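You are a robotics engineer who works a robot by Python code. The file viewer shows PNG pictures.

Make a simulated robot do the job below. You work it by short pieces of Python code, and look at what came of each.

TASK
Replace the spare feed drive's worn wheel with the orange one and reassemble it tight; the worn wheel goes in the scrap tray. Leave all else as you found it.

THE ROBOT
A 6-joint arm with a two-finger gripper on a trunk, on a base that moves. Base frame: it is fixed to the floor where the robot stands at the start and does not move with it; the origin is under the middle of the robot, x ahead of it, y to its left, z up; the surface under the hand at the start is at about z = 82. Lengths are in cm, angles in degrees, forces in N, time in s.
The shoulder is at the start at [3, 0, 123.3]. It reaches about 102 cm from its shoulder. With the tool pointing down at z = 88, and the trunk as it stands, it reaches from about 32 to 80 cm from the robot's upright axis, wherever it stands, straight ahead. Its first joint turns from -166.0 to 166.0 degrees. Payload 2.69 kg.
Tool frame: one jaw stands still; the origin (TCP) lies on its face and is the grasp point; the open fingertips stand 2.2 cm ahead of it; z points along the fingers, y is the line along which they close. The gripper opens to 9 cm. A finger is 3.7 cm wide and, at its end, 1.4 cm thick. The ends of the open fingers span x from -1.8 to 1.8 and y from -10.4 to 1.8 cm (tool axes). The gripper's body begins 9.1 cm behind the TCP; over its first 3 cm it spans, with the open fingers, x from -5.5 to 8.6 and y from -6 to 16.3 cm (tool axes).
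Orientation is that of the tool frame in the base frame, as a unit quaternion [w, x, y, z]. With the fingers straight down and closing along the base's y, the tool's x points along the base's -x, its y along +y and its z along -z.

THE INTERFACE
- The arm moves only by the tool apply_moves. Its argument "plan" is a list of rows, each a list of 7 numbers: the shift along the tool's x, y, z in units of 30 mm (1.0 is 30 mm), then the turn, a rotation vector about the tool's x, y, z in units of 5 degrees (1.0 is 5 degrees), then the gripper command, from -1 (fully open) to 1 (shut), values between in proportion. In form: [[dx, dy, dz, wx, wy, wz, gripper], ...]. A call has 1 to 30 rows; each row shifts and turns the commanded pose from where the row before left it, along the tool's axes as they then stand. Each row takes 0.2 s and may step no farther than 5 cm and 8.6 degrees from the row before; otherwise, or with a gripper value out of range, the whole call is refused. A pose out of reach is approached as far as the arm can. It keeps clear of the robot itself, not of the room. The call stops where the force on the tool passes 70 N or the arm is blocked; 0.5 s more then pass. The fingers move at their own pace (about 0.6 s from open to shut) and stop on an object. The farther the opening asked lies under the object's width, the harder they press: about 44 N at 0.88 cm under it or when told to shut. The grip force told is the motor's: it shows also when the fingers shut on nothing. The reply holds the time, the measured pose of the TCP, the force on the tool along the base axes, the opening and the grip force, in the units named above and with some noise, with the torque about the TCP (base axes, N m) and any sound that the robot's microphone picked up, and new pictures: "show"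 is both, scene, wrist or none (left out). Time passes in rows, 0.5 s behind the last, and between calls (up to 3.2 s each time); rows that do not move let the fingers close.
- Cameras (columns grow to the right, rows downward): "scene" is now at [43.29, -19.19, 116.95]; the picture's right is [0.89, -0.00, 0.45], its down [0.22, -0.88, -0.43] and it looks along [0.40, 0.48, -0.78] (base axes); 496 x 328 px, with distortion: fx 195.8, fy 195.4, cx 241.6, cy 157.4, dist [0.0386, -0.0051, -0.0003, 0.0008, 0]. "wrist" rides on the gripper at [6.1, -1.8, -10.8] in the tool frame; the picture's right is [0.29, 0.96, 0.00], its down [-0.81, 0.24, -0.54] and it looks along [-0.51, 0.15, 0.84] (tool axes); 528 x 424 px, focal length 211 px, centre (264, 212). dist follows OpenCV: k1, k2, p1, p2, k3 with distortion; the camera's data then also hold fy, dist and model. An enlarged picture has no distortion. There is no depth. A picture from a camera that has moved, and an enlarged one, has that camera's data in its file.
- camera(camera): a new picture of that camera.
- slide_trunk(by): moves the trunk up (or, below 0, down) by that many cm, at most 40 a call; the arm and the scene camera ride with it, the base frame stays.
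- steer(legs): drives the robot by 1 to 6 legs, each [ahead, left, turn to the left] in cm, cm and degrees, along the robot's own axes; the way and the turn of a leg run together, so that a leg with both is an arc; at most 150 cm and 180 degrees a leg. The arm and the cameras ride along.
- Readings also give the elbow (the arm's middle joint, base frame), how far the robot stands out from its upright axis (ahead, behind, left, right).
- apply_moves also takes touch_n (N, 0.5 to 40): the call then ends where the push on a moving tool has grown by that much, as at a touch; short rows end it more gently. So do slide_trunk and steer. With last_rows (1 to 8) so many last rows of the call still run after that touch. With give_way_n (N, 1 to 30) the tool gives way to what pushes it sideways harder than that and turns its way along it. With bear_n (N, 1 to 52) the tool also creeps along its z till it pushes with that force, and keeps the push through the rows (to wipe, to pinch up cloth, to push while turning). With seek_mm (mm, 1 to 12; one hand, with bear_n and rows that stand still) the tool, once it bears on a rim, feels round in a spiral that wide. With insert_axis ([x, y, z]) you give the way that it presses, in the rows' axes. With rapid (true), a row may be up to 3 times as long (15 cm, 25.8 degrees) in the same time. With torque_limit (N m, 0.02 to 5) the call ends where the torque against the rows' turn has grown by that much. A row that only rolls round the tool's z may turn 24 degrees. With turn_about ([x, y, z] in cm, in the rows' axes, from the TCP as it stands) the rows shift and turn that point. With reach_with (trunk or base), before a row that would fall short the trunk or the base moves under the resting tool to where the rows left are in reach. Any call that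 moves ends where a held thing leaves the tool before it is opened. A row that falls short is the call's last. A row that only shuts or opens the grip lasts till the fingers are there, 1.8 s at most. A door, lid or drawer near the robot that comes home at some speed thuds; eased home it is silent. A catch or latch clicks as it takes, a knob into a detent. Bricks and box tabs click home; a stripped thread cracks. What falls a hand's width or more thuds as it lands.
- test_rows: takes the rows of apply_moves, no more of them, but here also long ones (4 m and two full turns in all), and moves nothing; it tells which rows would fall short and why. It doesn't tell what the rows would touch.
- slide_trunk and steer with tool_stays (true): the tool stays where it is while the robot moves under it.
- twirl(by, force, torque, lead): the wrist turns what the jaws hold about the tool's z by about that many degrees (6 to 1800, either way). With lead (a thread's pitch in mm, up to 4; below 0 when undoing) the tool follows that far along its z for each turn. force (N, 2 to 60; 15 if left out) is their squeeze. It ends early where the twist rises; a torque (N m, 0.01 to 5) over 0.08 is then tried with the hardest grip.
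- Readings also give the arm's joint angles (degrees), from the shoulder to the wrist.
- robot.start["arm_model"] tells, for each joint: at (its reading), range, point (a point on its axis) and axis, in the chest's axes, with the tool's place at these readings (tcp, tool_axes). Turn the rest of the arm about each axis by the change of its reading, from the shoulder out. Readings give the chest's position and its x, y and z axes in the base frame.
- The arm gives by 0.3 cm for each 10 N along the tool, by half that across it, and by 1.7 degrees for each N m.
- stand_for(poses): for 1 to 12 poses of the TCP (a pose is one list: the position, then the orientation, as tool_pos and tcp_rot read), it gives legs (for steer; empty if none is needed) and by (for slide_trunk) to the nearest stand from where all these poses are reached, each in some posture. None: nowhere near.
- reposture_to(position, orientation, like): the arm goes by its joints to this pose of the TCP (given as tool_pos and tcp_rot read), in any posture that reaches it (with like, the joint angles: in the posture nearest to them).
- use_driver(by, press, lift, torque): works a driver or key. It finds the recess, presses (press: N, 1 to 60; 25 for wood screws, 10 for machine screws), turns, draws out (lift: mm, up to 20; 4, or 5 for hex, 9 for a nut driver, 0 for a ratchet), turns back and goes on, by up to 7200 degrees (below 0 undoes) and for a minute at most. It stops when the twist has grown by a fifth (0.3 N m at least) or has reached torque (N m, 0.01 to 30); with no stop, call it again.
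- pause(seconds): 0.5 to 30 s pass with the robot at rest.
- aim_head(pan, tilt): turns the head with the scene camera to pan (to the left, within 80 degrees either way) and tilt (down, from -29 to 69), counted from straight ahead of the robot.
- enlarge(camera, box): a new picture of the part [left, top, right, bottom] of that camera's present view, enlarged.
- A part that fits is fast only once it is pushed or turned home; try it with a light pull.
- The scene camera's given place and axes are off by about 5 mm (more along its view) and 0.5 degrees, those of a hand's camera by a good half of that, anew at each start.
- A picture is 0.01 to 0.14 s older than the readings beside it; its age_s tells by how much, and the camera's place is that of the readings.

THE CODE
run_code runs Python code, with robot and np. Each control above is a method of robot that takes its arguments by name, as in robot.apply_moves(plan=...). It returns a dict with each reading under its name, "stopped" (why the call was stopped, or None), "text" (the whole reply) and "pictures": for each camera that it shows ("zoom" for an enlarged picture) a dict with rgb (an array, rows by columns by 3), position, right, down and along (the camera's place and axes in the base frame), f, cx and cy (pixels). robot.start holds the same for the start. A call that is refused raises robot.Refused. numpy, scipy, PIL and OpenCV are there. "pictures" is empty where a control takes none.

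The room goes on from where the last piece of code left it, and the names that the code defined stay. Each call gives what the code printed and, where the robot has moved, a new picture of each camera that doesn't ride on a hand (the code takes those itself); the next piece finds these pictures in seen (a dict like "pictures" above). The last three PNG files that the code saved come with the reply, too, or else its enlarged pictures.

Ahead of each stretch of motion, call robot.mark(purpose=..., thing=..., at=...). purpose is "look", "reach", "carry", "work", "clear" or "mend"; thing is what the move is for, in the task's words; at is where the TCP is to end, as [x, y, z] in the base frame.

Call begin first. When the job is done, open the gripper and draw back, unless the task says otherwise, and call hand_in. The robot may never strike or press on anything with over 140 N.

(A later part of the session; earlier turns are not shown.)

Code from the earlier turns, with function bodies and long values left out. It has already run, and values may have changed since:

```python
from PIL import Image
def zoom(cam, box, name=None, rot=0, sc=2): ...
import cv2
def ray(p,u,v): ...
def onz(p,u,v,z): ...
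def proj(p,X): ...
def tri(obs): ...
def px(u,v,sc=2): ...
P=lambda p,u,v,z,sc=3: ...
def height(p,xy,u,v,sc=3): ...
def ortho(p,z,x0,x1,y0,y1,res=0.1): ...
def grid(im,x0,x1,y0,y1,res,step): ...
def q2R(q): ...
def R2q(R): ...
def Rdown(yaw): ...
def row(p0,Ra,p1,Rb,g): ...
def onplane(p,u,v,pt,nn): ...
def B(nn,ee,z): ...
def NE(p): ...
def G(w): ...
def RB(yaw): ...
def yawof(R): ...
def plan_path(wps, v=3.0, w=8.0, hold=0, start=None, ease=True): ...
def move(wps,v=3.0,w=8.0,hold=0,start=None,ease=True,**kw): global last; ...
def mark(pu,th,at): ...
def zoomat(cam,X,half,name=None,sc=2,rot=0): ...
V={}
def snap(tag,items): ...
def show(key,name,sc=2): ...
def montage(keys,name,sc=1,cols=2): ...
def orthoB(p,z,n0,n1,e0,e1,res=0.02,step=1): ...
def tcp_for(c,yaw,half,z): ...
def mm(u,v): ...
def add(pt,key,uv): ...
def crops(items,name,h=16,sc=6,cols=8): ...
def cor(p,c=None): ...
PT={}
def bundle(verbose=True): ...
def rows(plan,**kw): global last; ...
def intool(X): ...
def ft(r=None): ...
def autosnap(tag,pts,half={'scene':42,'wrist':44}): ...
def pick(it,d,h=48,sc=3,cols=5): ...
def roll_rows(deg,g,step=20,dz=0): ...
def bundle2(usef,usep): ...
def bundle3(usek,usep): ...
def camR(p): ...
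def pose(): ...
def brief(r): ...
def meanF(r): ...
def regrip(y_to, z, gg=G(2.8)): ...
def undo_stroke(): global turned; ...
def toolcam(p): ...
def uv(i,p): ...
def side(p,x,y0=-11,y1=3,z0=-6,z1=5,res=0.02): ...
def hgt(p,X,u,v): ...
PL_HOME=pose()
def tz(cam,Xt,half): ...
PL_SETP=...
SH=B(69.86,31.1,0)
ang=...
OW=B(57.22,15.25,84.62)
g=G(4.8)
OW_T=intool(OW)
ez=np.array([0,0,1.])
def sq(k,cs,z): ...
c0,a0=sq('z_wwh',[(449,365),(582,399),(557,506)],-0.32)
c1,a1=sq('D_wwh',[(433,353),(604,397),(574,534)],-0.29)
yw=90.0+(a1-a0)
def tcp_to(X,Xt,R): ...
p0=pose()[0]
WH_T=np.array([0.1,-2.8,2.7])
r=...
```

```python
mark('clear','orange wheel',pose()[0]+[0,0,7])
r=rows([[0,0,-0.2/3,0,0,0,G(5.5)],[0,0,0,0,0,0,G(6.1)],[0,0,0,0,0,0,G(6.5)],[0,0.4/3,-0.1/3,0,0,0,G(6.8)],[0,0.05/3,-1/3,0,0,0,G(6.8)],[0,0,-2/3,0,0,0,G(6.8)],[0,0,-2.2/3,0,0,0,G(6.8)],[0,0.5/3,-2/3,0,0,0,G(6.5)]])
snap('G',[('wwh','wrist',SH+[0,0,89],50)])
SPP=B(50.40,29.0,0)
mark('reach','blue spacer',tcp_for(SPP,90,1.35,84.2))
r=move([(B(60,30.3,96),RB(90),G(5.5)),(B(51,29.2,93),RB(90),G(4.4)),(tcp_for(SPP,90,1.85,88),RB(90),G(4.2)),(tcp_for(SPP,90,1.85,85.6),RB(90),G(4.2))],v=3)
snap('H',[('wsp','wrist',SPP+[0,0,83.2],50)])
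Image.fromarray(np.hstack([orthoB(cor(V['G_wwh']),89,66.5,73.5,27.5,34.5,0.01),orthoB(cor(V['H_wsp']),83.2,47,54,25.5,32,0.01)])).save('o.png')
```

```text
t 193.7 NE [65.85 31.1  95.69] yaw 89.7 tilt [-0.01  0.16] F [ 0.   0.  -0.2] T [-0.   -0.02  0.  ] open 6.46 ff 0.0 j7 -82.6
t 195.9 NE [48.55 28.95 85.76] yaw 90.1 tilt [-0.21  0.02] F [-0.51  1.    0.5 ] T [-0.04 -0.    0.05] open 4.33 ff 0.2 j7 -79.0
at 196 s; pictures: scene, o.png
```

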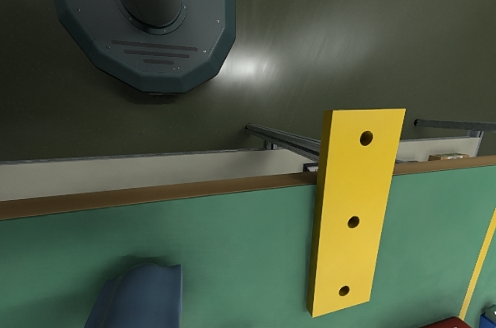

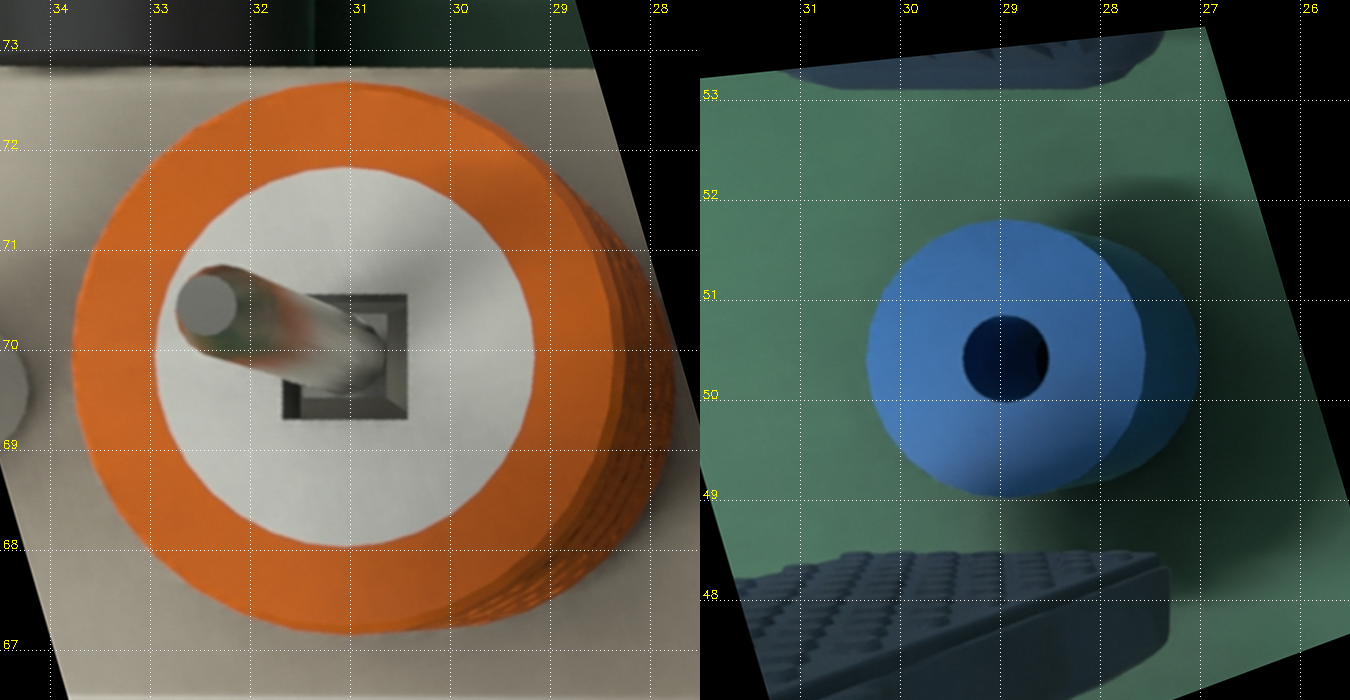

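```python
SPP=B(50.41,28.98,0)
r=move([(tcp_for(SPP,90,1.75,84.6),RB(90),G(4.1)),(tcp_for(SPP,90,1.48,84.22),RB(90),G(3.7))],v=0.5); print(intool(SPP+[0,0,83.2]))
g=G(2.25)
dz=pose()[0][2]-84.2
r=rows([[0,0,dz/3 if abs(dz)>0.1 else 0,0,0,0,G(3.2)],[0,0,0,0,0,0,G(2.7)],[0,0,0,0,0,0,g],[0,0,0,0,0,0,g],[0,0,0,0,0,0,g]]); print(intool(SPP+[0,0,83.2]))
SPZ=intool(SPP+[0,0,83.2])[2]
V['I_wsp']=tz('wrist',[0,-1.4,0.7],55)
def orthoT(k,z,x0,x1,y0,y1,res=0.01):
    p=toolcam(V[k]); xs=np.arange(x1,x0,-res); ys=np.arange(y0,y1,res); X,Y=np.meshgrid(xs,ys,indexing='ij')
    uvv=proj(p,np.stack([X.ravel(),Y.ravel(),np.full(X.size,z)],1)).reshape(X.shape+(2,)).astype(np.float32)
    im=cv2.remap(p['rgb'],uvv[...,0],uvv[...,1],cv2.INTER_CUBIC)
    for x in range(int(np.ceil(x0))+1,int(x1)+1): im[min(int(round((x1-x)/res)),im.shape[0]-1),::5]=255; cv2.putText(im,'x%d'%x,(2,int((x1-x)/res)+12),0,.4,(255,255,0))
    for y in range(int(np.ceil(y0)),int(np.ceil(y1))): im[::5,int(round((y-y0)/res))]=255; cv2.putText(im,'y%d'%y,(int((y-y0)/res)+2,24),0,.4,(255,255,0))
    return im
Image.fromarray(np.hstack([orthoT('v_wsp',1.0,-2,2,-3.5,0.5),orthoT('I_wsp',SPZ,-2,2,-3.5,0.5)])).save('o.png')
```

```text
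t 197.2 NE [48.95 29.01 84.28] yaw 90.1 tilt [ 0.11 -0.11] F [-0.35 -0.94 -0.1 ] T [ 0.05  0.04 -0.01] open 3.66 ff 0.0 j7 -86.3
[ 0.03 -1.46  1.08]
t 199.0 NE [48.99 29.08 84.26] yaw 90.1 tilt [ 0.39 -0.12] F [-0.4  0.3  1.1] T [ 0.02 -0.01 -0.03] open 2.58 ff 14.6 j7 -86.8
    mean force: [-0.02, -0.03, 0.22]
[ 0.1  -1.41  1.07]
at 199 s; pictures: scene, o.png
```

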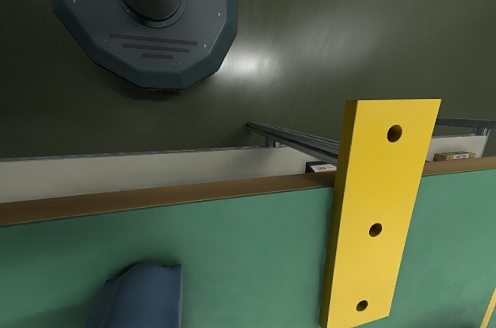

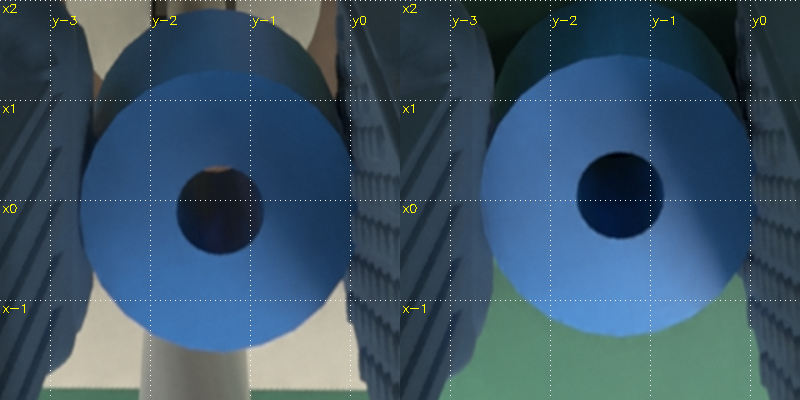

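```python
SP_T=np.array([0.13,-1.34,2.66]); g=G(2.2)
mark('carry','blue spacer (onto the shaft)',tcp_to(SH+[0,0,89],SP_T,RB(90)))
p0=pose()[0]
r=move([(p0+[0,0,3],RB(90),g),(B(52,29.3,93),RB(90),g),(B(61,30.5,96.8),RB(90),g),(tcp_to(SH+[0,0,94],SP_T,RB(90)),RB(90),g),(tcp_to(SH+[0,0,92.8],SP_T,RB(90)),RB(90),g)],v=2.5,hold=1)
print(intool(SH+[0,0,92]),SP_T)
def settle(X,Xt,R,g,tol=0.09,dz=0.15,k=3):
    # close in on the line over X, a little lower with each try
    for i in range(k):
        d=intool(X)-Xt
        if np.linalg.norm(d[:2])<tol and np.degrees((pose()[1].inv()*R).magnitude())<0.6: break
        h=d[2]-dz; p,Rc=pose()
        rows([row(p,Rc,tcp_to(np.array(X)+[0,0,h],Xt,R),R,g),[0,0,0,0,0,0,g]])
    print('off',intool(X)-Xt)
V['J_wsp']=tz('wrist',[0,-1.4,0.7],55)
Image.fromarray(np.hstack([orthoT('I_wsp',SPZ,-2,2,-3.5,0.5),orthoT('J_wsp',SPZ,-2,2,-3.5,0.5)])).save('o.png')
```

```text
t 202.2 NE [68.46 31.25 95.36] yaw 89.6 tilt [-0.13 -0.19] F [ 0.83  0.35 -0.7 ] T [ 0.03 -0.02 -0.01] open 2.57 ff 21.8 j7 -82.0
[ 0.12 -1.41  3.36] [ 0.13 -1.34  2.66]
at 202 s; pictures: scene, o.png
```

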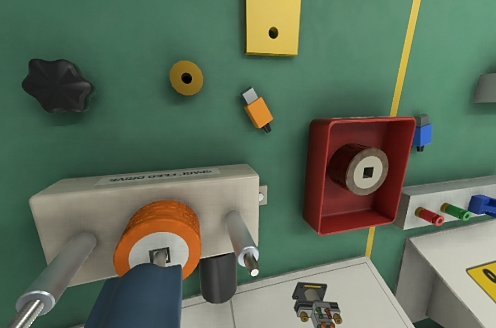

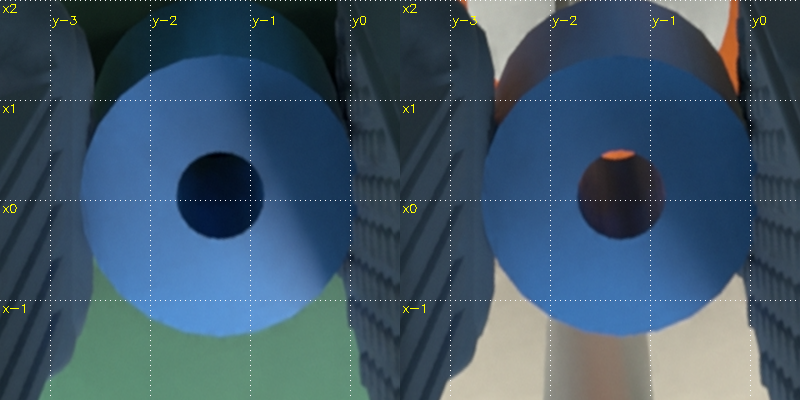

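```python
r=move([(tcp_to(SH+[0,0,92.3],SP_T,RB(90)),RB(90),g),(tcp_to(SH+[0,0,88.75],SP_T,RB(90)),RB(90),g)],v=0.22,touch_n=5)
print(intool(SH+[0,0,89]),SP_T)
V['K_wsp']=tz('wrist',[0,-1.4,0.7],55); montage(['u_wsp','K_wsp'],'m.png')
```

```text
t 206.5 NE [68.62 31.19 91.64] yaw 90.3 tilt [-0.06  0.16] F [-0.79  1.96  1.6 ] T [-0.01  0.02  0.03] open 2.57 ff 21.1 j7 -83.3
    stopped in row 19: the force on the tool changed by as much as was asked; the commanded pose now lies on the row's line, as far along as the tool got
[ 0.1  -1.24  2.63] [ 0.13 -1.34  2.66]
at 206 s; pictures: scene, m.png
```

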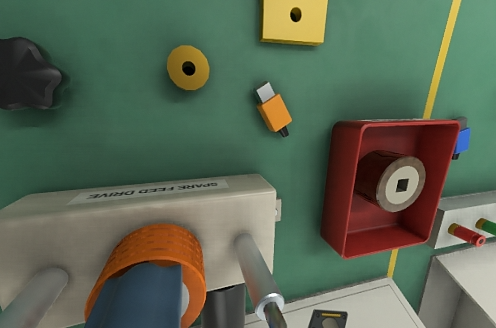

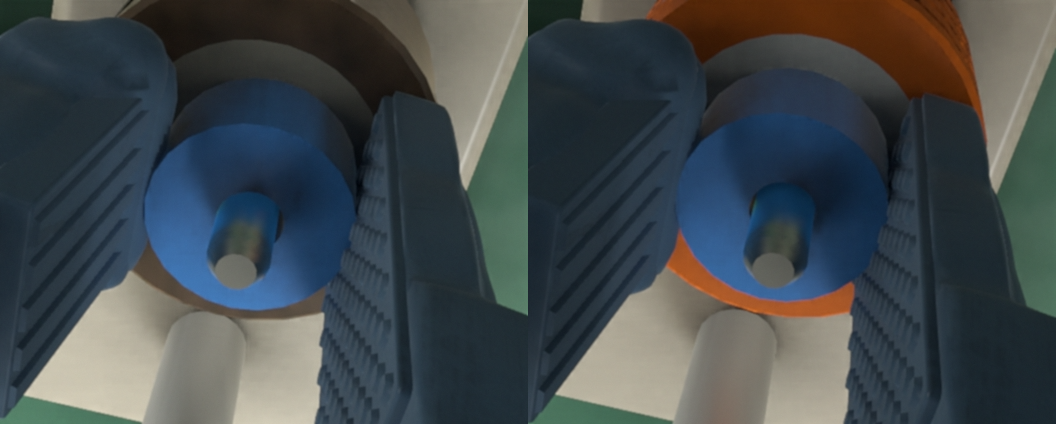

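```python
mark('clear','blue spacer',pose()[0]+[0,0,4.5])
r=rows([[0,0,0,0,0,0,G(2.9)],[0,0,-0.03/3,0,0,0,G(3.5)],[0,0,0,0,0,0,G(3.9)],[0,0.4/3,-0.1/3,0,0,0,G(4.2)],[0,0.1/3,-0.8/3,0,0,0,G(4.3)],[0,0,-1.6/3,0,0,0,G(4.5)],[0,0,-1.8/3,0,0,0,G(4.5)]])
PG=PL_SETP[0]
mark('reach','yellow plate',PG)
r=move([(B(63,33,96.3),RB(78),G(5)),(B(52,39.5,93.5),RB(36),G(6)),(B(43.5,44.4,89),RB(4),G(6.6)),(PG+B(0,0.55,4.5),RB(0),G(6.6)),(PG+B(0,0.55,3),RB(0),G(6.6))],v=3.2,w=7)
snap('L',[('wpl','wrist',B(46,41.9,82.4),130)])
Image.fromarray(np.hstack([orthoB(cor(V[k]),82.4,39,57,37,47,0.025) for k in ('L_scene','L_wpl')])).save('o.png')
```

```text
t 209.2 NE [68.34 31.17 95.94] yaw 90.3 tilt [-0.3  -0.01] F [-0.1  -0.03  0.6 ] T [-0.02 -0.03  0.  ] open 4.49 ff 0.1 j7 -83.1
t 212.6 NE [42.12 44.79 84.87] yaw 0.1 tilt [ 0.09 -0.07] F [ 0.08 -0.6   0.3 ] T [0.02 0.03 0.01] open 6.57 ff 0.0 j7 32.0
at 213 s; pictures: scene, o.png
```

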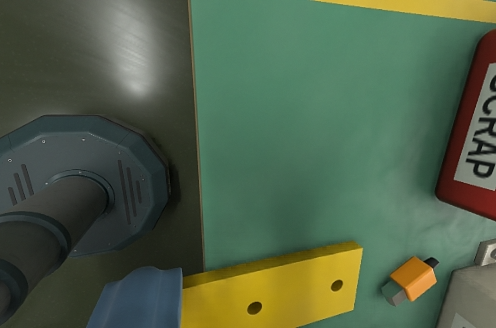

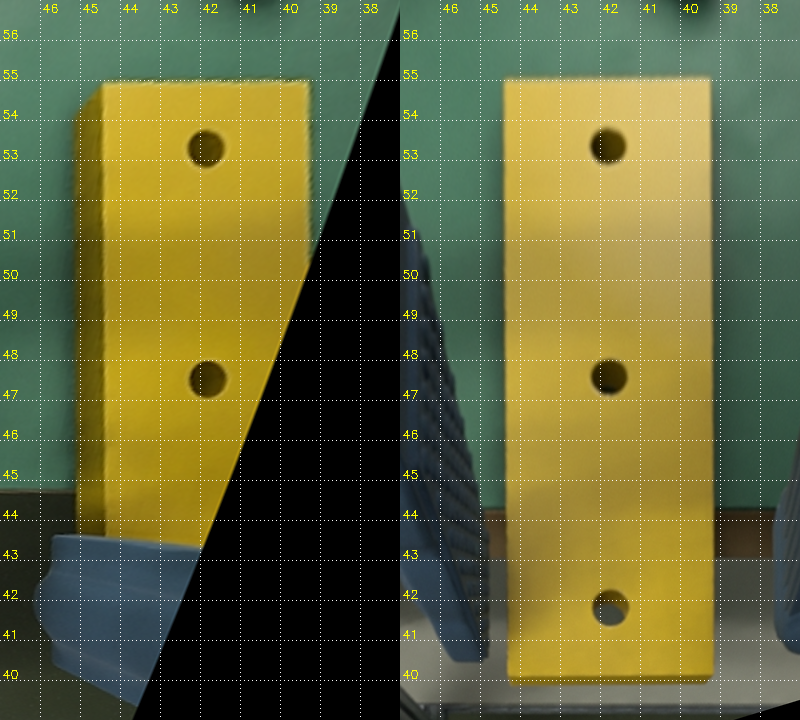

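```python
r=move([(PG+B(-0.2,0.45,1),RB(0),G(6.5)),(PG+B(-0.12,0.4,0.05),RB(0),G(6.3))],v=0.8)
r=move([(PG+B(-0.03,0.1,0),RB(-0.1),G(5.8))],v=0.2)
r=rows([[0,0,0,0,0,0,G(5.4)],[0,0,0,0,0,0,G(4.9)],[0,0,0,0,0,0,G(4.3)],[0,0,0,0,0,0,G(4.2)],[0,0,0,0,0,0,G(4.2)]])
Xa=PL_HOME[1].inv().apply(B(69.86,27,91.5)-PL_HOME[0]); Xb=PL_HOME[1].inv().apply(B(67.3,38.5,91.3)-PL_HOME[0])
if abs(r['opening']-5.16)<0.12 and r['finger_force']>30:
    mark('carry','yellow plate (onto the pins)',PL_HOME[0])
    r=rows([[0,0,-0.2/3,0,0,0,1],[0,0,-0.6/3,0,0,0,1],[0,0,-1.2/3,0,0,0,1],[0,0,-1.6/3,0,0,0,1]])
V['M_wpl']=tz('wrist',Xa,100); V['M_send']=tz('scene',Xb,42)
montage(['q_wpl','M_wpl','q_send','M_send'],'m.png')
print([(V[k]['cx'],V[k]['cy'],V[k]['f']) for k in ('q_wpl','M_wpl','q_send','M_send')])
Image.fromarray(np.hstack([orthoT(k,-0.4,-7,3,-6,1,0.0125) for k in ('p_wpl','q_wpl','M_wpl')])).save('o.png')
```

```text
t 213.9 NE [42.68 44.86 82.06] yaw -0.4 tilt [-0.12  0.31] F [-0.08 -0.44 -0.1 ] T [-0.02 -0.02  0.  ] open 6.26 ff 0.0 j7 38.9
t 215.2 NE [42.45 44.48 82.21] yaw -0.0 tilt [ 0.14 -0.33] F [ 0.37 -0.2   0.3 ] T [ 0.04  0.   -0.03] open 5.87 ff 0.1 j7 30.4
t 217.2 NE [42.47 44.5  82.2 ] yaw -0.0 tilt [ 0.14 -0.26] F [-0.15  0.16  1.  ] T [-0.09  0.02  0.  ] open 5.19 ff 41.5 j7 31.4
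    mean force: [-0.24, 0.11, 0.51]
t 218.5 NE [42.53 44.6  85.77] yaw -0.0 tilt [-0.02 -0.04] F [ 0.22 -0.04 -1.8 ] T [0.01 0.08 0.02] open 5.19 ff 42.1 j7 29.8
[(388.1, 212.0, 555.9), (385.4, 206.7, 555.9), (-576.1, -480.0, 1146.8), (-571.8, -486.6, 1148.4)]
at 218 s; pictures: scene, m.png, o.png
```

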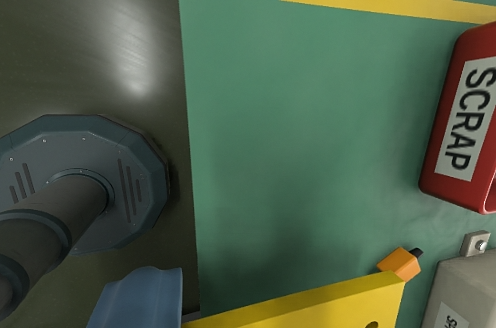

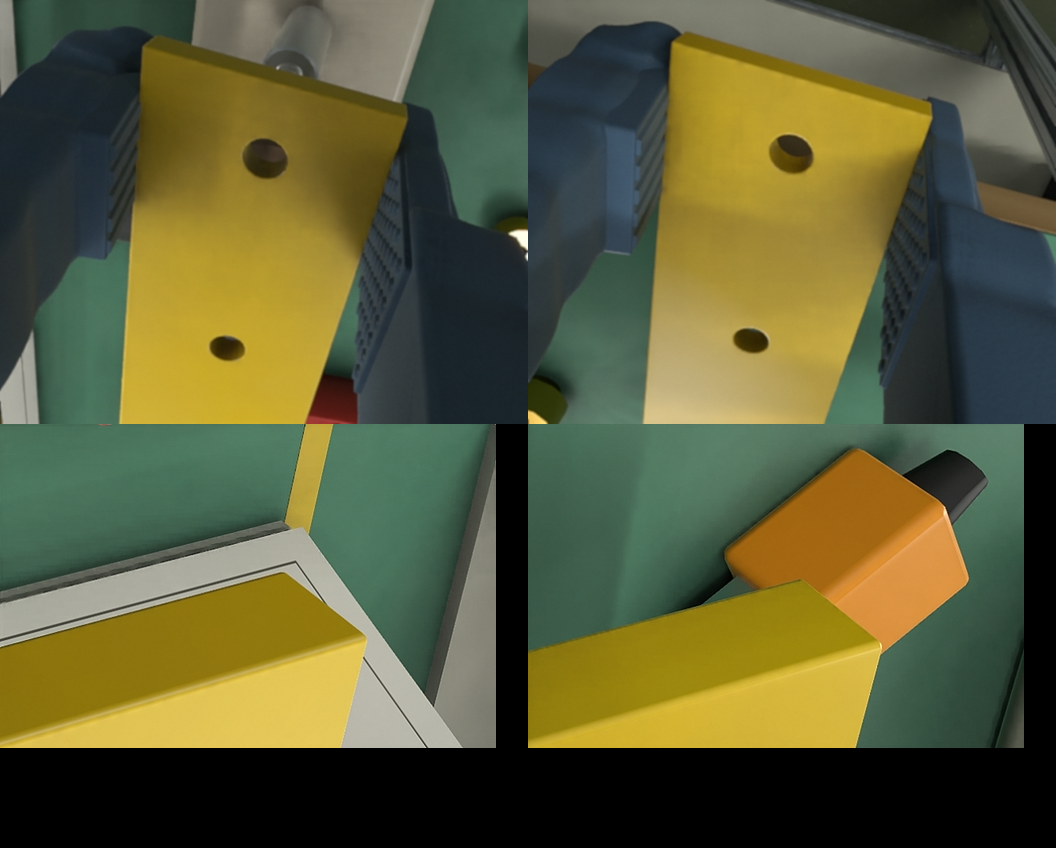

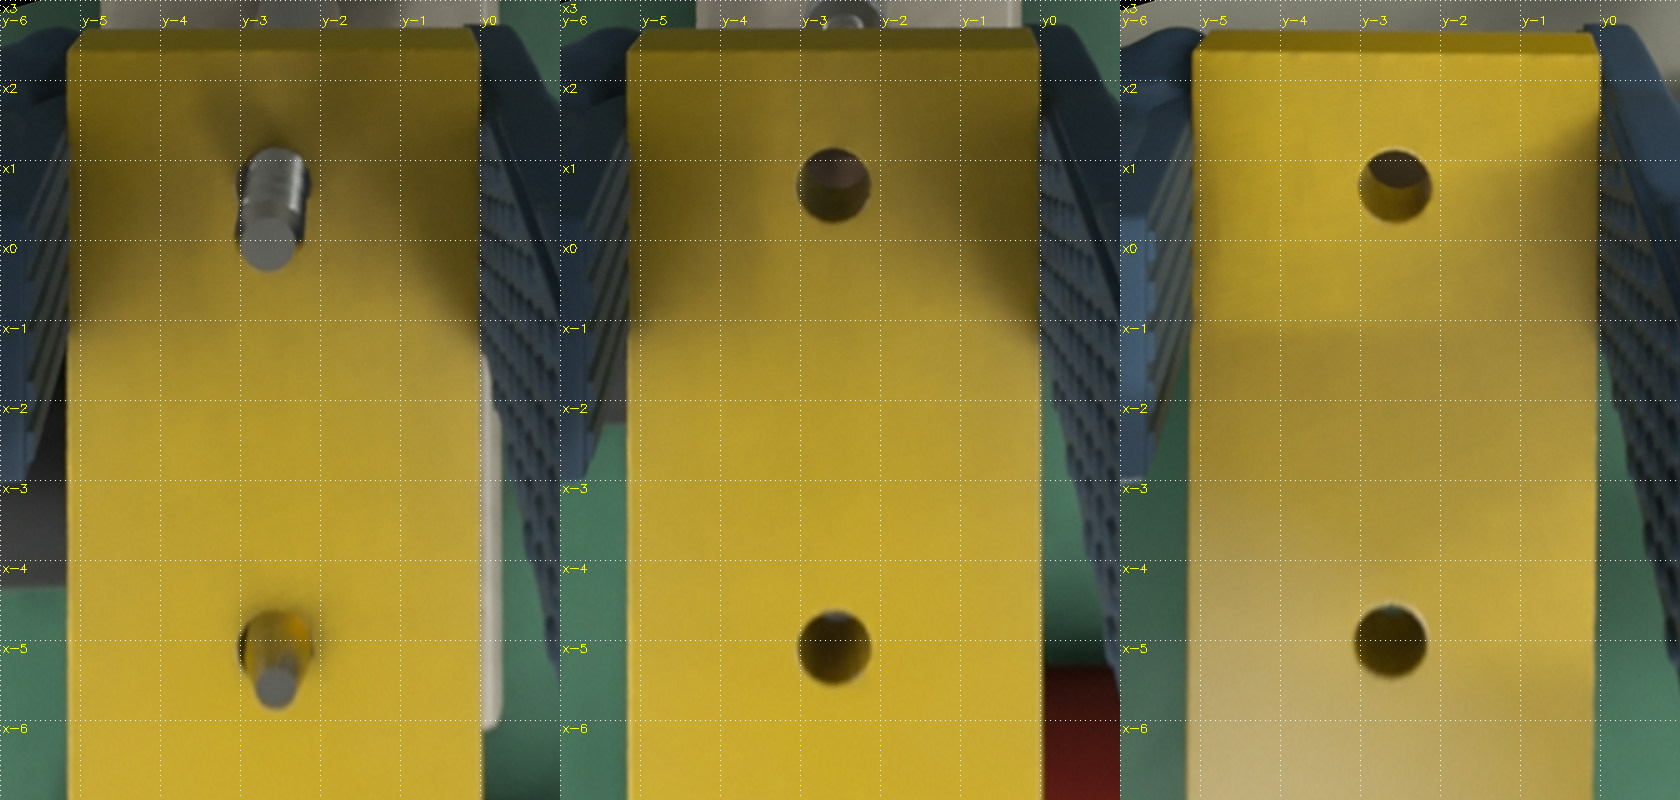

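```python
ST=B(69.83,25.28,0); PL_T=np.array([0.66,-2.54,0.56]); yp=90.35
r=move([(B(43.5,43.5,90),RB(6),1),(B(52,34,95.5),RB(48),1),(B(62,27.5,97),RB(83),1),(tcp_to(ST+[0,0,96],PL_T,RB(yp)),RB(yp),1),(tcp_to(ST+[0,0,93.4],PL_T,RB(yp)),RB(yp),1)],v=2.5,w=6,hold=1)
print(intool(ST+[0,0,92.75])-PL_T)
V['N_wpl']=tz('wrist',Xa,100); V['N_send']=tz('scene',Xb,42)
Image.fromarray(np.hstack([orthoT(k,-0.24,-7,3,-6,1,0.0125) for k in ('M_wpl','N_wpl')])).save('o.png')
```

```text
t 222.6 NE [67.18 25.99 93.92] yaw 90.1 tilt [ 0.39 -0.32] F [ 0.81 -0.28 -1.9 ] T [-0.08  0.03 -0.03] open 5.19 ff 41.7 j7 -87.3
[ 0.04 -0.1   0.63]
at 223 s; pictures: scene, o.png
```

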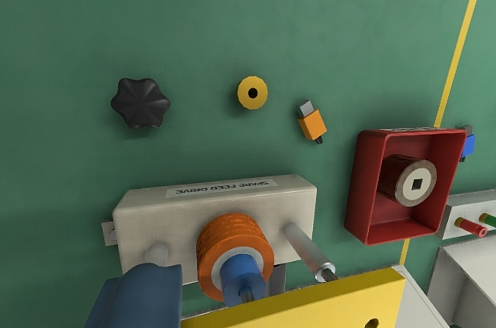

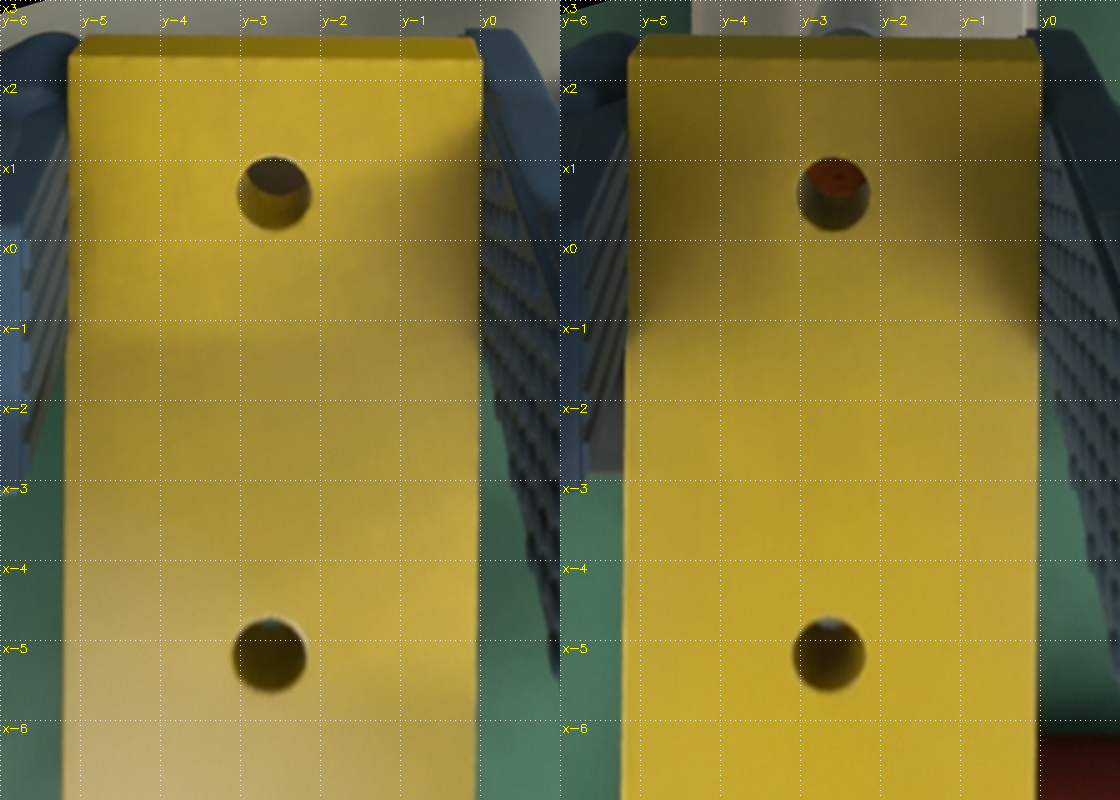

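```python
r=move([(tcp_to(ST+[0,0,93.1],PL_T,RB(yp)),RB(yp),1),(tcp_to(ST+[0,0,92.25],PL_T,RB(yp)),RB(yp),1)],v=0.18,touch_n=5)
print(intool(ST+[0,0,92.75])-PL_T, intool(PT['pinL'])-(PL_T+[-11.6,-0.13,0]))
V['O_wpl']=tz('wrist',Xa,100); V['O_s']=zoomat('scene',B(69.87,34.5,91.5),90); montage(['O_wpl','O_s'],'m.png')
```

```text
t 224.6 NE [67.33 25.8  92.89] yaw 90.7 tilt [-0.02  0.27] F [ 0.39  2.2  -0.3 ] T [-0.08 -0.    0.07] open 5.19 ff 42.6 j7 -89.4
[-0.11  0.04 -0.42] [-0.1  -0.03  0.4 ]
at 225 s; pictures: scene, m.png
```

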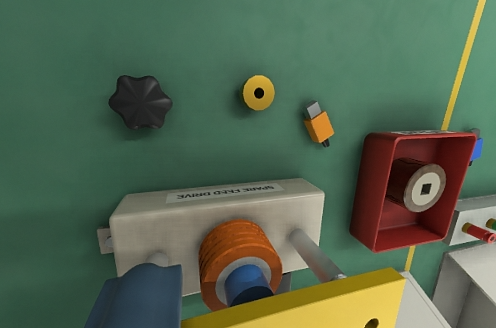

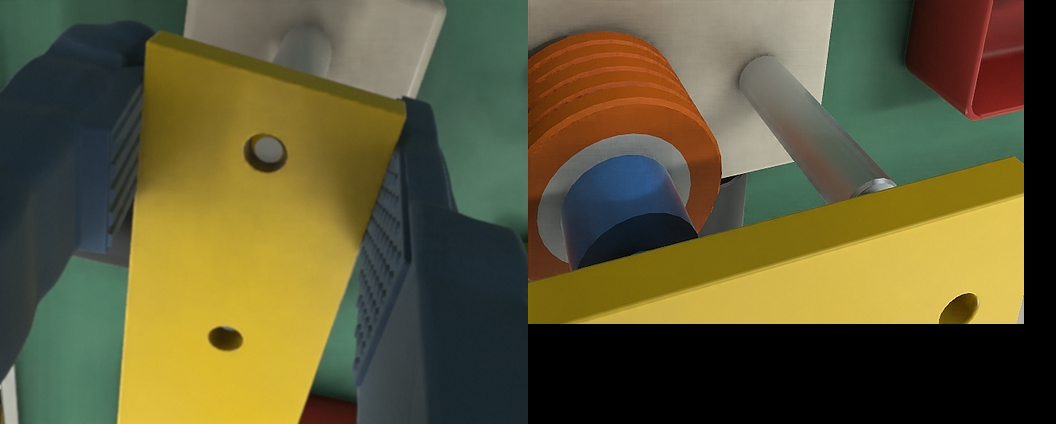

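```python
r=rows([[-0.04/3,0,0.15/3,0,0,0,1]]*2+[[0,0,0.15/3,0,0,0,1]]*11,touch_n=7)
print(intool(ST+[0,0,90.72])-PL_T)
V['P_wpl']=tz('wrist',Xa,100); V['P_s']=zoomat('scene',B(69.87,34.5,91.5),90); montage(['P_wpl','P_s'],'m.png')
```

```text
t 227.4 NE [67.29 25.83 91.24] yaw 90.6 tilt [0.22 0.2 ] F [0.07 1.17 4.9 ] T [-0.11 -0.15  0.01] open 5.19 ff 41.9 j7 -89.2
[-0.08  0.01 -0.04]
at 227 s; pictures: scene, m.png
```

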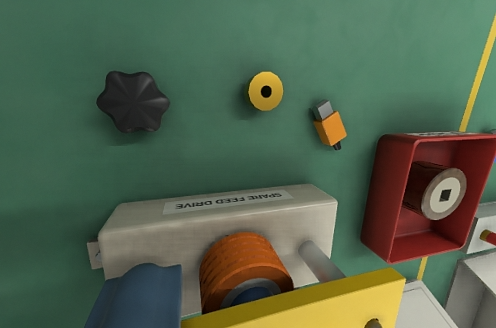

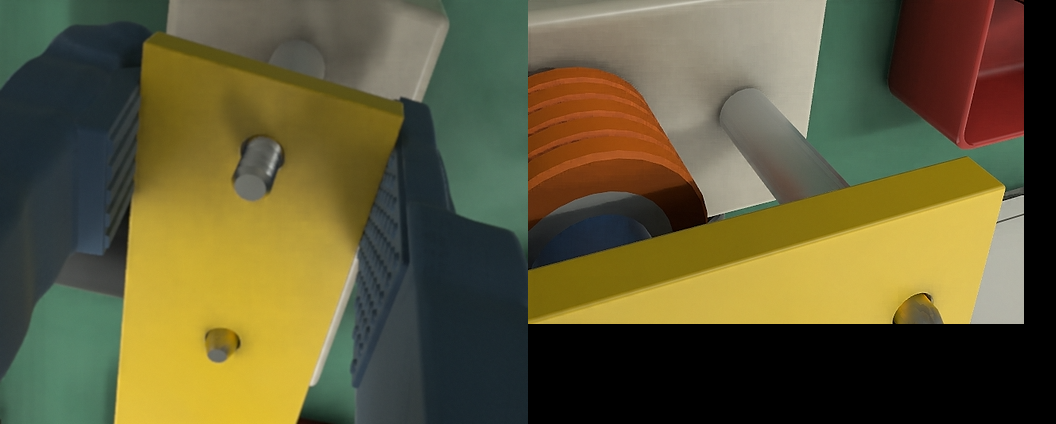

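```python
mark('clear','yellow plate',pose()[0]+[0,0,5])
r=rows([[0,0,-0.15/3,0,0,0,G(5.2)],[0,0,0,0,0,0,G(5.9)],[0,0,0,0,0,0,G(6.3)],[0,0.4/3,0,0,0,0,G(6.6)],[0,0.1/3,-0.7/3,0,0,0,G(6.6)],[0,0,-1.8/3,0,0,0,G(6.6)],[0,0,-2.5/3,0,0,0,G(6.6)]])
snap('Q',[('wpl','wrist',B(69.86,29,91.5),110),('spinL','scene',PT['pinL'],42)])
KP=B(58.53,25.3,0)
mark('reach','star knob',tcp_for(KP,91.5,1.72,84.6))
r=move([(B(62,25.5,96.5),RB(91),G(5.5)),(B(57,25.3,94),RB(91.5),G(5)),(tcp_for(KP,91.5,2.25,90),RB(91.5),G(4.9)),(tcp_for(KP,91.5,2.25,87.2),RB(91.5),G(4.9))],v=2.8)
snap('R',[('wknob','wrist',KP+[0,0,84.2],50)])
Image.fromarray(orthoB(cor(V['R_wknob']),84.15,55.5,61.5,22.5,28.5,0.01)).save('o.png'); montage(['n_wpl','Q_wpl','n_spinL','Q_spinL'],'m.png')
```

```text
t 229.5 NE [66.88 26.01 96.14] yaw 90.6 tilt [-0.04  0.2 ] F [0.21 0.69 0.  ] T [-0.04 -0.02 -0.02] open 6.56 ff 0.0 j7 -88.9
t 231.5 NE [56.17 25.18 87.06] yaw 91.6 tilt [-0.08  0.13] F [-0.49 -0.46  0.  ] T [-0.02  0.03 -0.02] open 5.03 ff 0.0 j7 -91.0
at 231 s; pictures: scene, o.png, m.png
```

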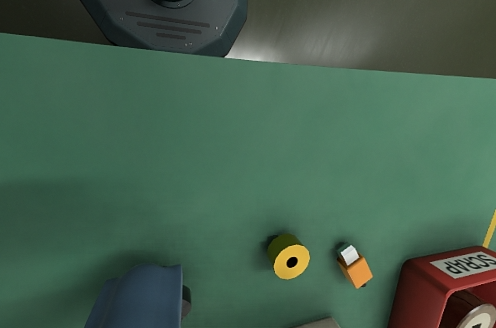

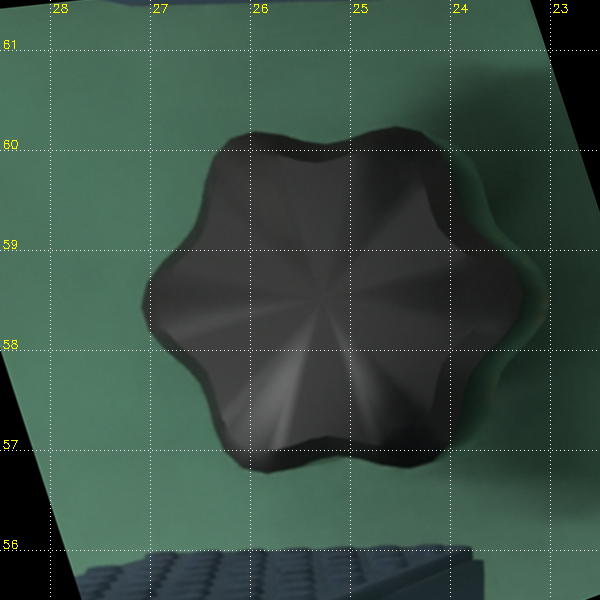

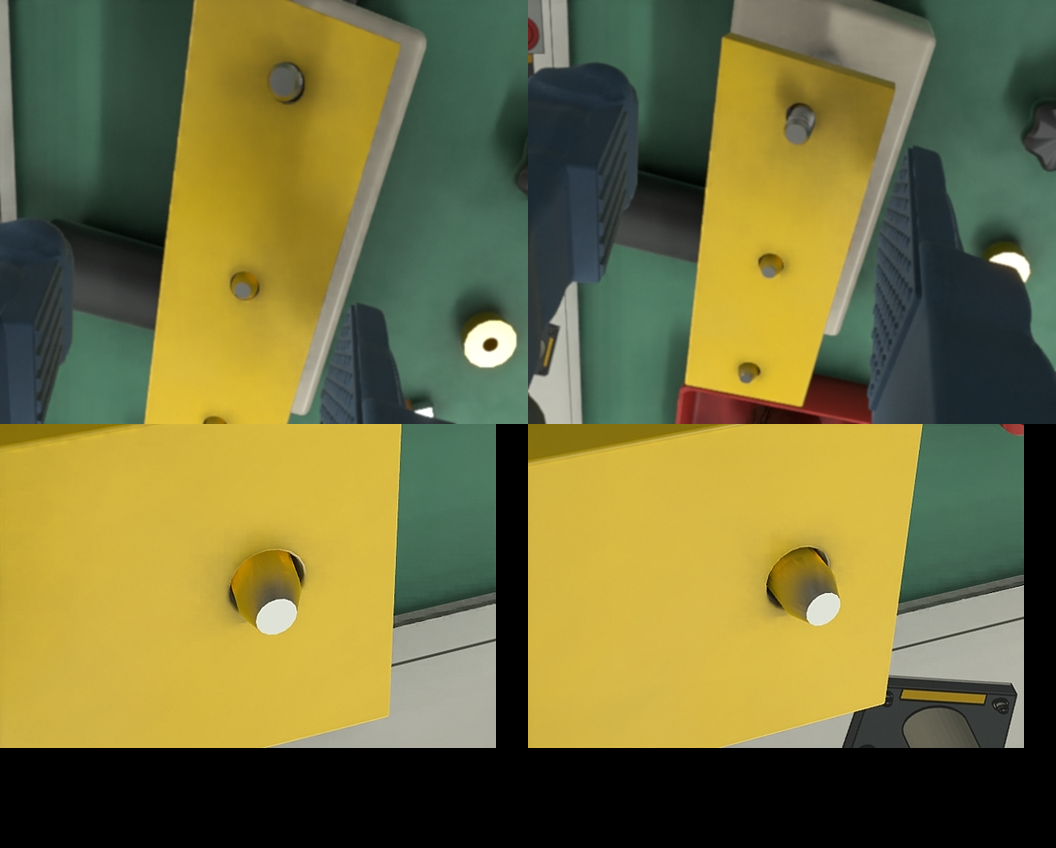

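```python
KP=B(58.52,25.25,0)
r=move([(tcp_for(KP,91.5,2.2,85.5),RB(91.5),G(4.8)),(tcp_for(KP,91.5,2.1,84.65),RB(91.5),G(4.6))],v=0.8)
r=move([(tcp_for(KP,91.5,1.78,84.55),RB(91.5),G(4.0))],v=0.15); print(intool(KP+[0,0,84.2]))
g=G(2.6)
r=rows([[0,0,0,0,0,0,G(3.6)],[0,0,0,0,0,0,G(3.2)],[0,0,0,0,0,0,g],[0,0,0,0,0,0,g],[0,0,0,0,0,0,g]]); print(intool(KP+[0,0,84.2]))
KZ=intool(KP+[0,0,84.2])[2]
V['S_wknob']=tz('wrist',[0,-1.7,0.4],55)
Image.fromarray(np.hstack([orthoT('k_wknob',0.33,-2.5,2.5,-4.2,0.8),orthoT('S_wknob',KZ,-2.5,2.5,-4.2,0.8)])).save('o.png')
```

```text
t 232.9 NE [56.55 24.99 84.81] yaw 91.6 tilt [-0.17  0.15] F [ 0.39  0.43 -0.1 ] T [0.05 0.   0.  ] open 4.68 ff 0.1 j7 -91.4
t 233.9 NE [56.67 25.31 84.66] yaw 91.3 tilt [ 0.14 -0.16] F [-0.48 -0.14 -0.4 ] T [0.04 0.03 0.02] open 4.01 ff 0.1 j7 -88.5
[ 0.1  -1.84  0.46]
t 235.3 NE [56.68 25.28 84.61] yaw 91.3 tilt [ 0.02 -0.17] F [ 0.27  0.5  -0.1 ] T [-0.01  0.01  0.03] open 3.42 ff 39.0 j7 -88.6
    mean force: [0.07, 0.12, 0.09]
[ 0.07 -1.84  0.41]
at 235 s; pictures: scene, o.png
```

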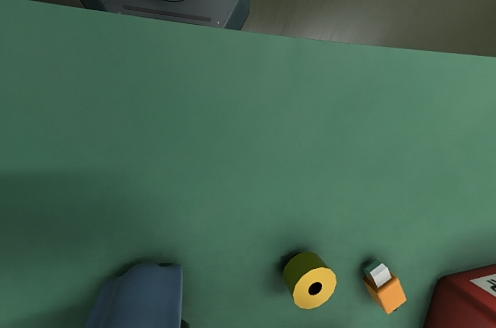

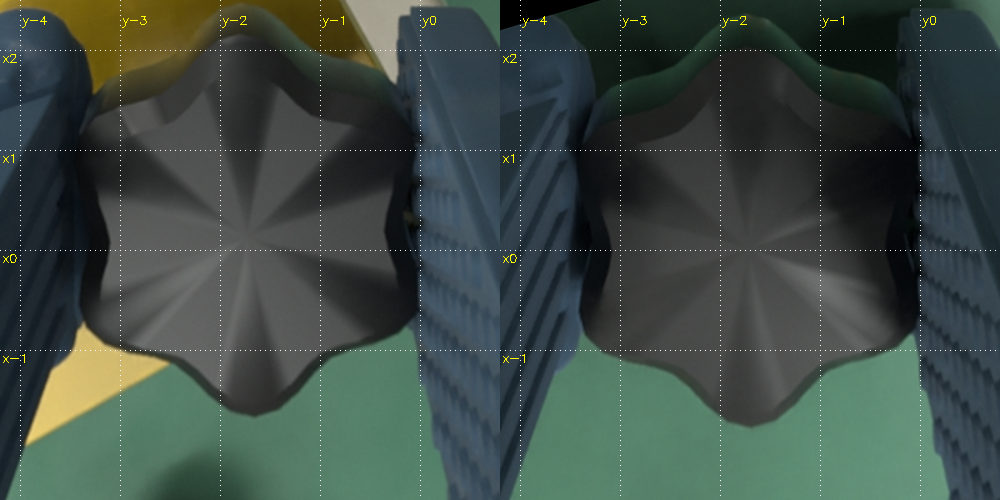

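```python
KN_T=np.array([0.03,-1.70,3.0]); KC=B(69.84,25.28,94.2); ST=B(69.84,25.28,0)
mark('carry','star knob (onto the stud)',tcp_to(ST+[0,0,91.95],KN_T,RB(150)))
p0=pose()[0]
r=move([(p0+[0,0,3],RB(91.5),g),(tcp_for(B(59,25.3,0),97,1.7,93),RB(97),g),(tcp_for(B(63,25.3,0),120,1.7,97.3),RB(120),g),(tcp_to(ST+[0,0,94.5],KN_T,RB(150)),RB(150),g),(tcp_to(ST+[0,0,93.4],KN_T,RB(150)),RB(150),g)],v=2.5,w=6.5,hold=1)
print(intool(ST+[0,0,92.75])-KN_T)
V['T_wknob']=tz('wrist',[0,-1.7,0.4],55)
Image.fromarray(np.hstack([orthoT('S_wknob',KZ,-2.5,2.5,-4.2,0.8),orthoT('T_wknob',KZ,-2.5,2.5,-4.2,0.8)])).save('o.png')
```

```text
t 238.4 NE [69.03 23.91 96.36] yaw 149.9 tilt [ 0.29 -0.19] F [0.04 0.22 0.6 ] T [ 0.02 -0.03  0.02] open 3.42 ff 39.7 j7 -149.6
[-0.04  0.11  0.61]
at 238 s; pictures: scene, o.png
```

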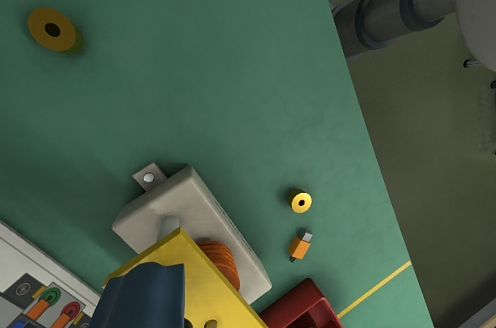

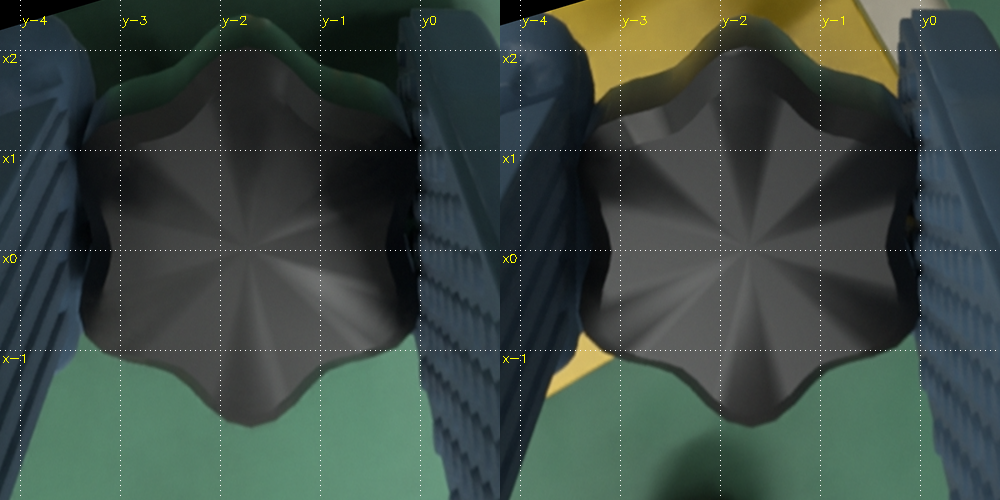

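```python
r=move([(tcp_to(ST+[0,0,93.05],KN_T,RB(150)),RB(150),g),(tcp_to(ST+[0,0,91.7],KN_T,RB(150)),RB(150),g)],v=0.14,touch_n=6)
print(intool(ST+[0,0,91.52])-KN_T)
```

```text
t 240.6 NE [68.95 23.7  95.77] yaw 149.8 tilt [-0.22  0.14] F [-0.27 -0.5   1.2 ] T [ 0.02 -0.03  0.02] open 3.42 ff 39.6 j7 -150.2
    stopped in row 8: the force on the tool changed by as much as was asked; the commanded pose now lies on the row's line, as far along as the tool got
[-0.04 -0.11  1.25]
at 241 s; pictures: scene
```

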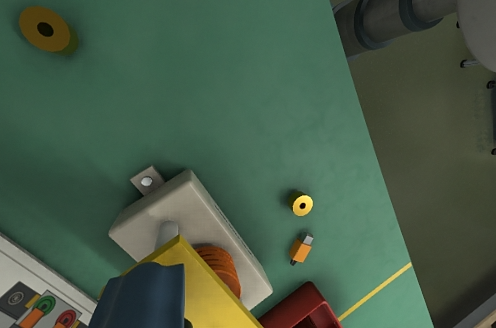

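```python
r=rows([[-0.02/3,-0.06/3,-0.03/3,0,0,0,g],[-0.02/3,-0.06/3,0,0,0,0,g],[0,0,0.04/3,0,0,0,g]]+[[0,0,0.1/3,0,0,0,g]]*11,touch_n=6)
print(intool(ST+[0,0,91.52])-KN_T)
```

```text
t 243.7 NE [68.99 23.89 94.92] yaw 149.7 tilt [-0.09  0.07] F [3.93 1.17 3.7 ] T [-0.04  0.03 -0.01] open 3.42 ff 39.3 j7 -149.9
[0.01 0.07 0.4 ]
at 244 s; pictures: scene
```

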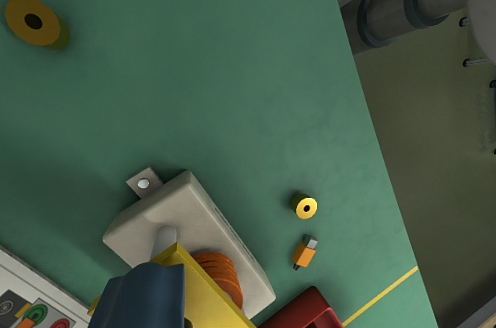

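```python
mark('work','star knob (screw on)',tcp_for(KC,-150,1.7,94.8))
g=G(2.8); z0=pose()[0][2]
pl=roll_rows(300,g,12.6,dz=0.13); pl[0][1]+=0.03/3; pl[0][0]+=0.03/3
r=rows(pl+[[0,0,-0.3/3,0,0,0,g]]+[[0,0,0,0,0,0,g]]*2,turn_about=[0.03,-1.70,0],rapid=True,torque_limit=0.4)
print(intool(KC),meanF(r),pose()[0][2]-z0); screwed=300
```

```text
t 250.3 NE [70.72 23.82 94.83] yaw -150.0 tilt [0.06 0.34] F [3.73 0.8  1.8 ] T [ 0.02 -0.07 -0.04] open 3.43 ff 27.8 j7 149.2
    mean force: [2.6, -0.2, 1.44]
[-0.04 -1.7   0.63] [ 2.6  -0.2   1.44] -0.09187092291578836
at 250 s; pictures: scene
```

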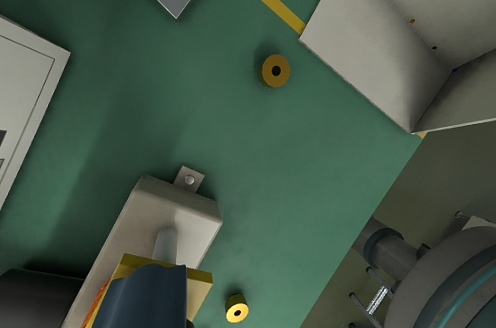

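```python
z0=pose()[0][2]
r=rows([[0,0,-0.17/3,0,0,0,g]]+[[0,0,0,0,0,0,g]]*2); print(meanF(r),pose()[0][2]-z0)
def do_stroke():
    global screwed
    z0=pose()[0][2]; ka=intool(KC); g=G(2.8); y0=yawof(pose()[1])
    r=rows(roll_rows(300,g,11.5,dz=0.11),turn_about=[float(ka[0]),float(ka[1]),0],rapid=True,torque_limit=0.3)
    screwed+=y0-yawof(pose()[1]); print(' stroke',screwed,intool(KC),meanF(r),pose()[0][2]-z0); return r
if meanF(r)[2]<-2 and pose()[0][2]-z0<0.1:
    zt=94.6
    for i in range(2):
        r=regrip(150,zt)
        if not (np.linalg.norm(meanF(r))<10 and abs(r['opening']-3.42)<0.1): print('check'); break
        r=do_stroke(); zt=94.62
        if r['stopped']: break
V['U_wknob']=tz('wrist',[0,-1.7,0.4],55); show('U_wknob','z1.png',1)
```

```text
t 251.0 NE [70.72 23.83 94.83] yaw -150.0 tilt [0.06 0.32] F [ 3.09  2.59 -4.2 ] T [ 0.01 -0.11 -0.05] open 3.43 ff 27.6 j7 149.2
    mean force: [4.21, 1.69, -3.85]
[ 4.21  1.69 -3.85] 0.0014476902920677048
t 257.4 NE [68.52 23.05 94.6 ] yaw 150.1 tilt [-0.35 -0.25] F [ 0.61 -0.65  0.3 ] T [0. 0. 0.] open 5.02 ff 0.0 j7 -150.5
 back [ 0.03 -2.6   0.38]
t 258.8 NE [68.97 23.89 94.57] yaw 150.1 tilt [-0.01 -0.29] F [ 3.01  2.15 -0.2 ] T [-0.32  0.17 -0.02] open 3.34 ff 24.4 j7 -149.6
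    mean force: [2.39, 1.02, -0.37]
 grip [ 0.06 -1.64  0.37]
t 265.0 NE [70.72 23.81 94.46] yaw -150.3 tilt [ 0.2  -0.17] F [ 0.01  2.4  -0.2 ] T [-0.21 -0.09 -0.05] open 3.31 ff 24.2 j7 150.4
 stroke 600.4019846091069 [-0.03 -1.71  0.25] [ 0.7  2.3 -0.2] -0.11632551461843832
t 270.6 NE [68.6  23.2  94.82] yaw 150.3 tilt [-0.06  0.24] F [ 0.03 -0.1   0.8 ] T [ 0.   -0.01 -0.01] open 5.02 ff 0.2 j7 -151.5
 back [ 0.05 -2.42  0.63]
t 272.4 NE [69.06 23.86 94.58] yaw 149.8 tilt [ 0.02 -0.07] F [1.35 1.76 0.6 ] T [0.04 0.01 0.  ] open 3.44 ff 26.8 j7 -149.9
    mean force: [1.91, 1.12, 0.46]
 grip [-0.04 -1.62  0.38]
t 279.9 NE [70.79 23.86 94.45] yaw -150.6 tilt [0.33 0.09] F [10.07  3.32 -0.4 ] T [-0.01 -0.01 -0.14] open 3.44 ff 26.4 j7 150.3
 stroke 900.8401480266353 [-0.14 -1.7   0.24] [10.6  0.3 -0.4] -0.13485934562493185
at 280 s; pictures: scene, z1.png
```

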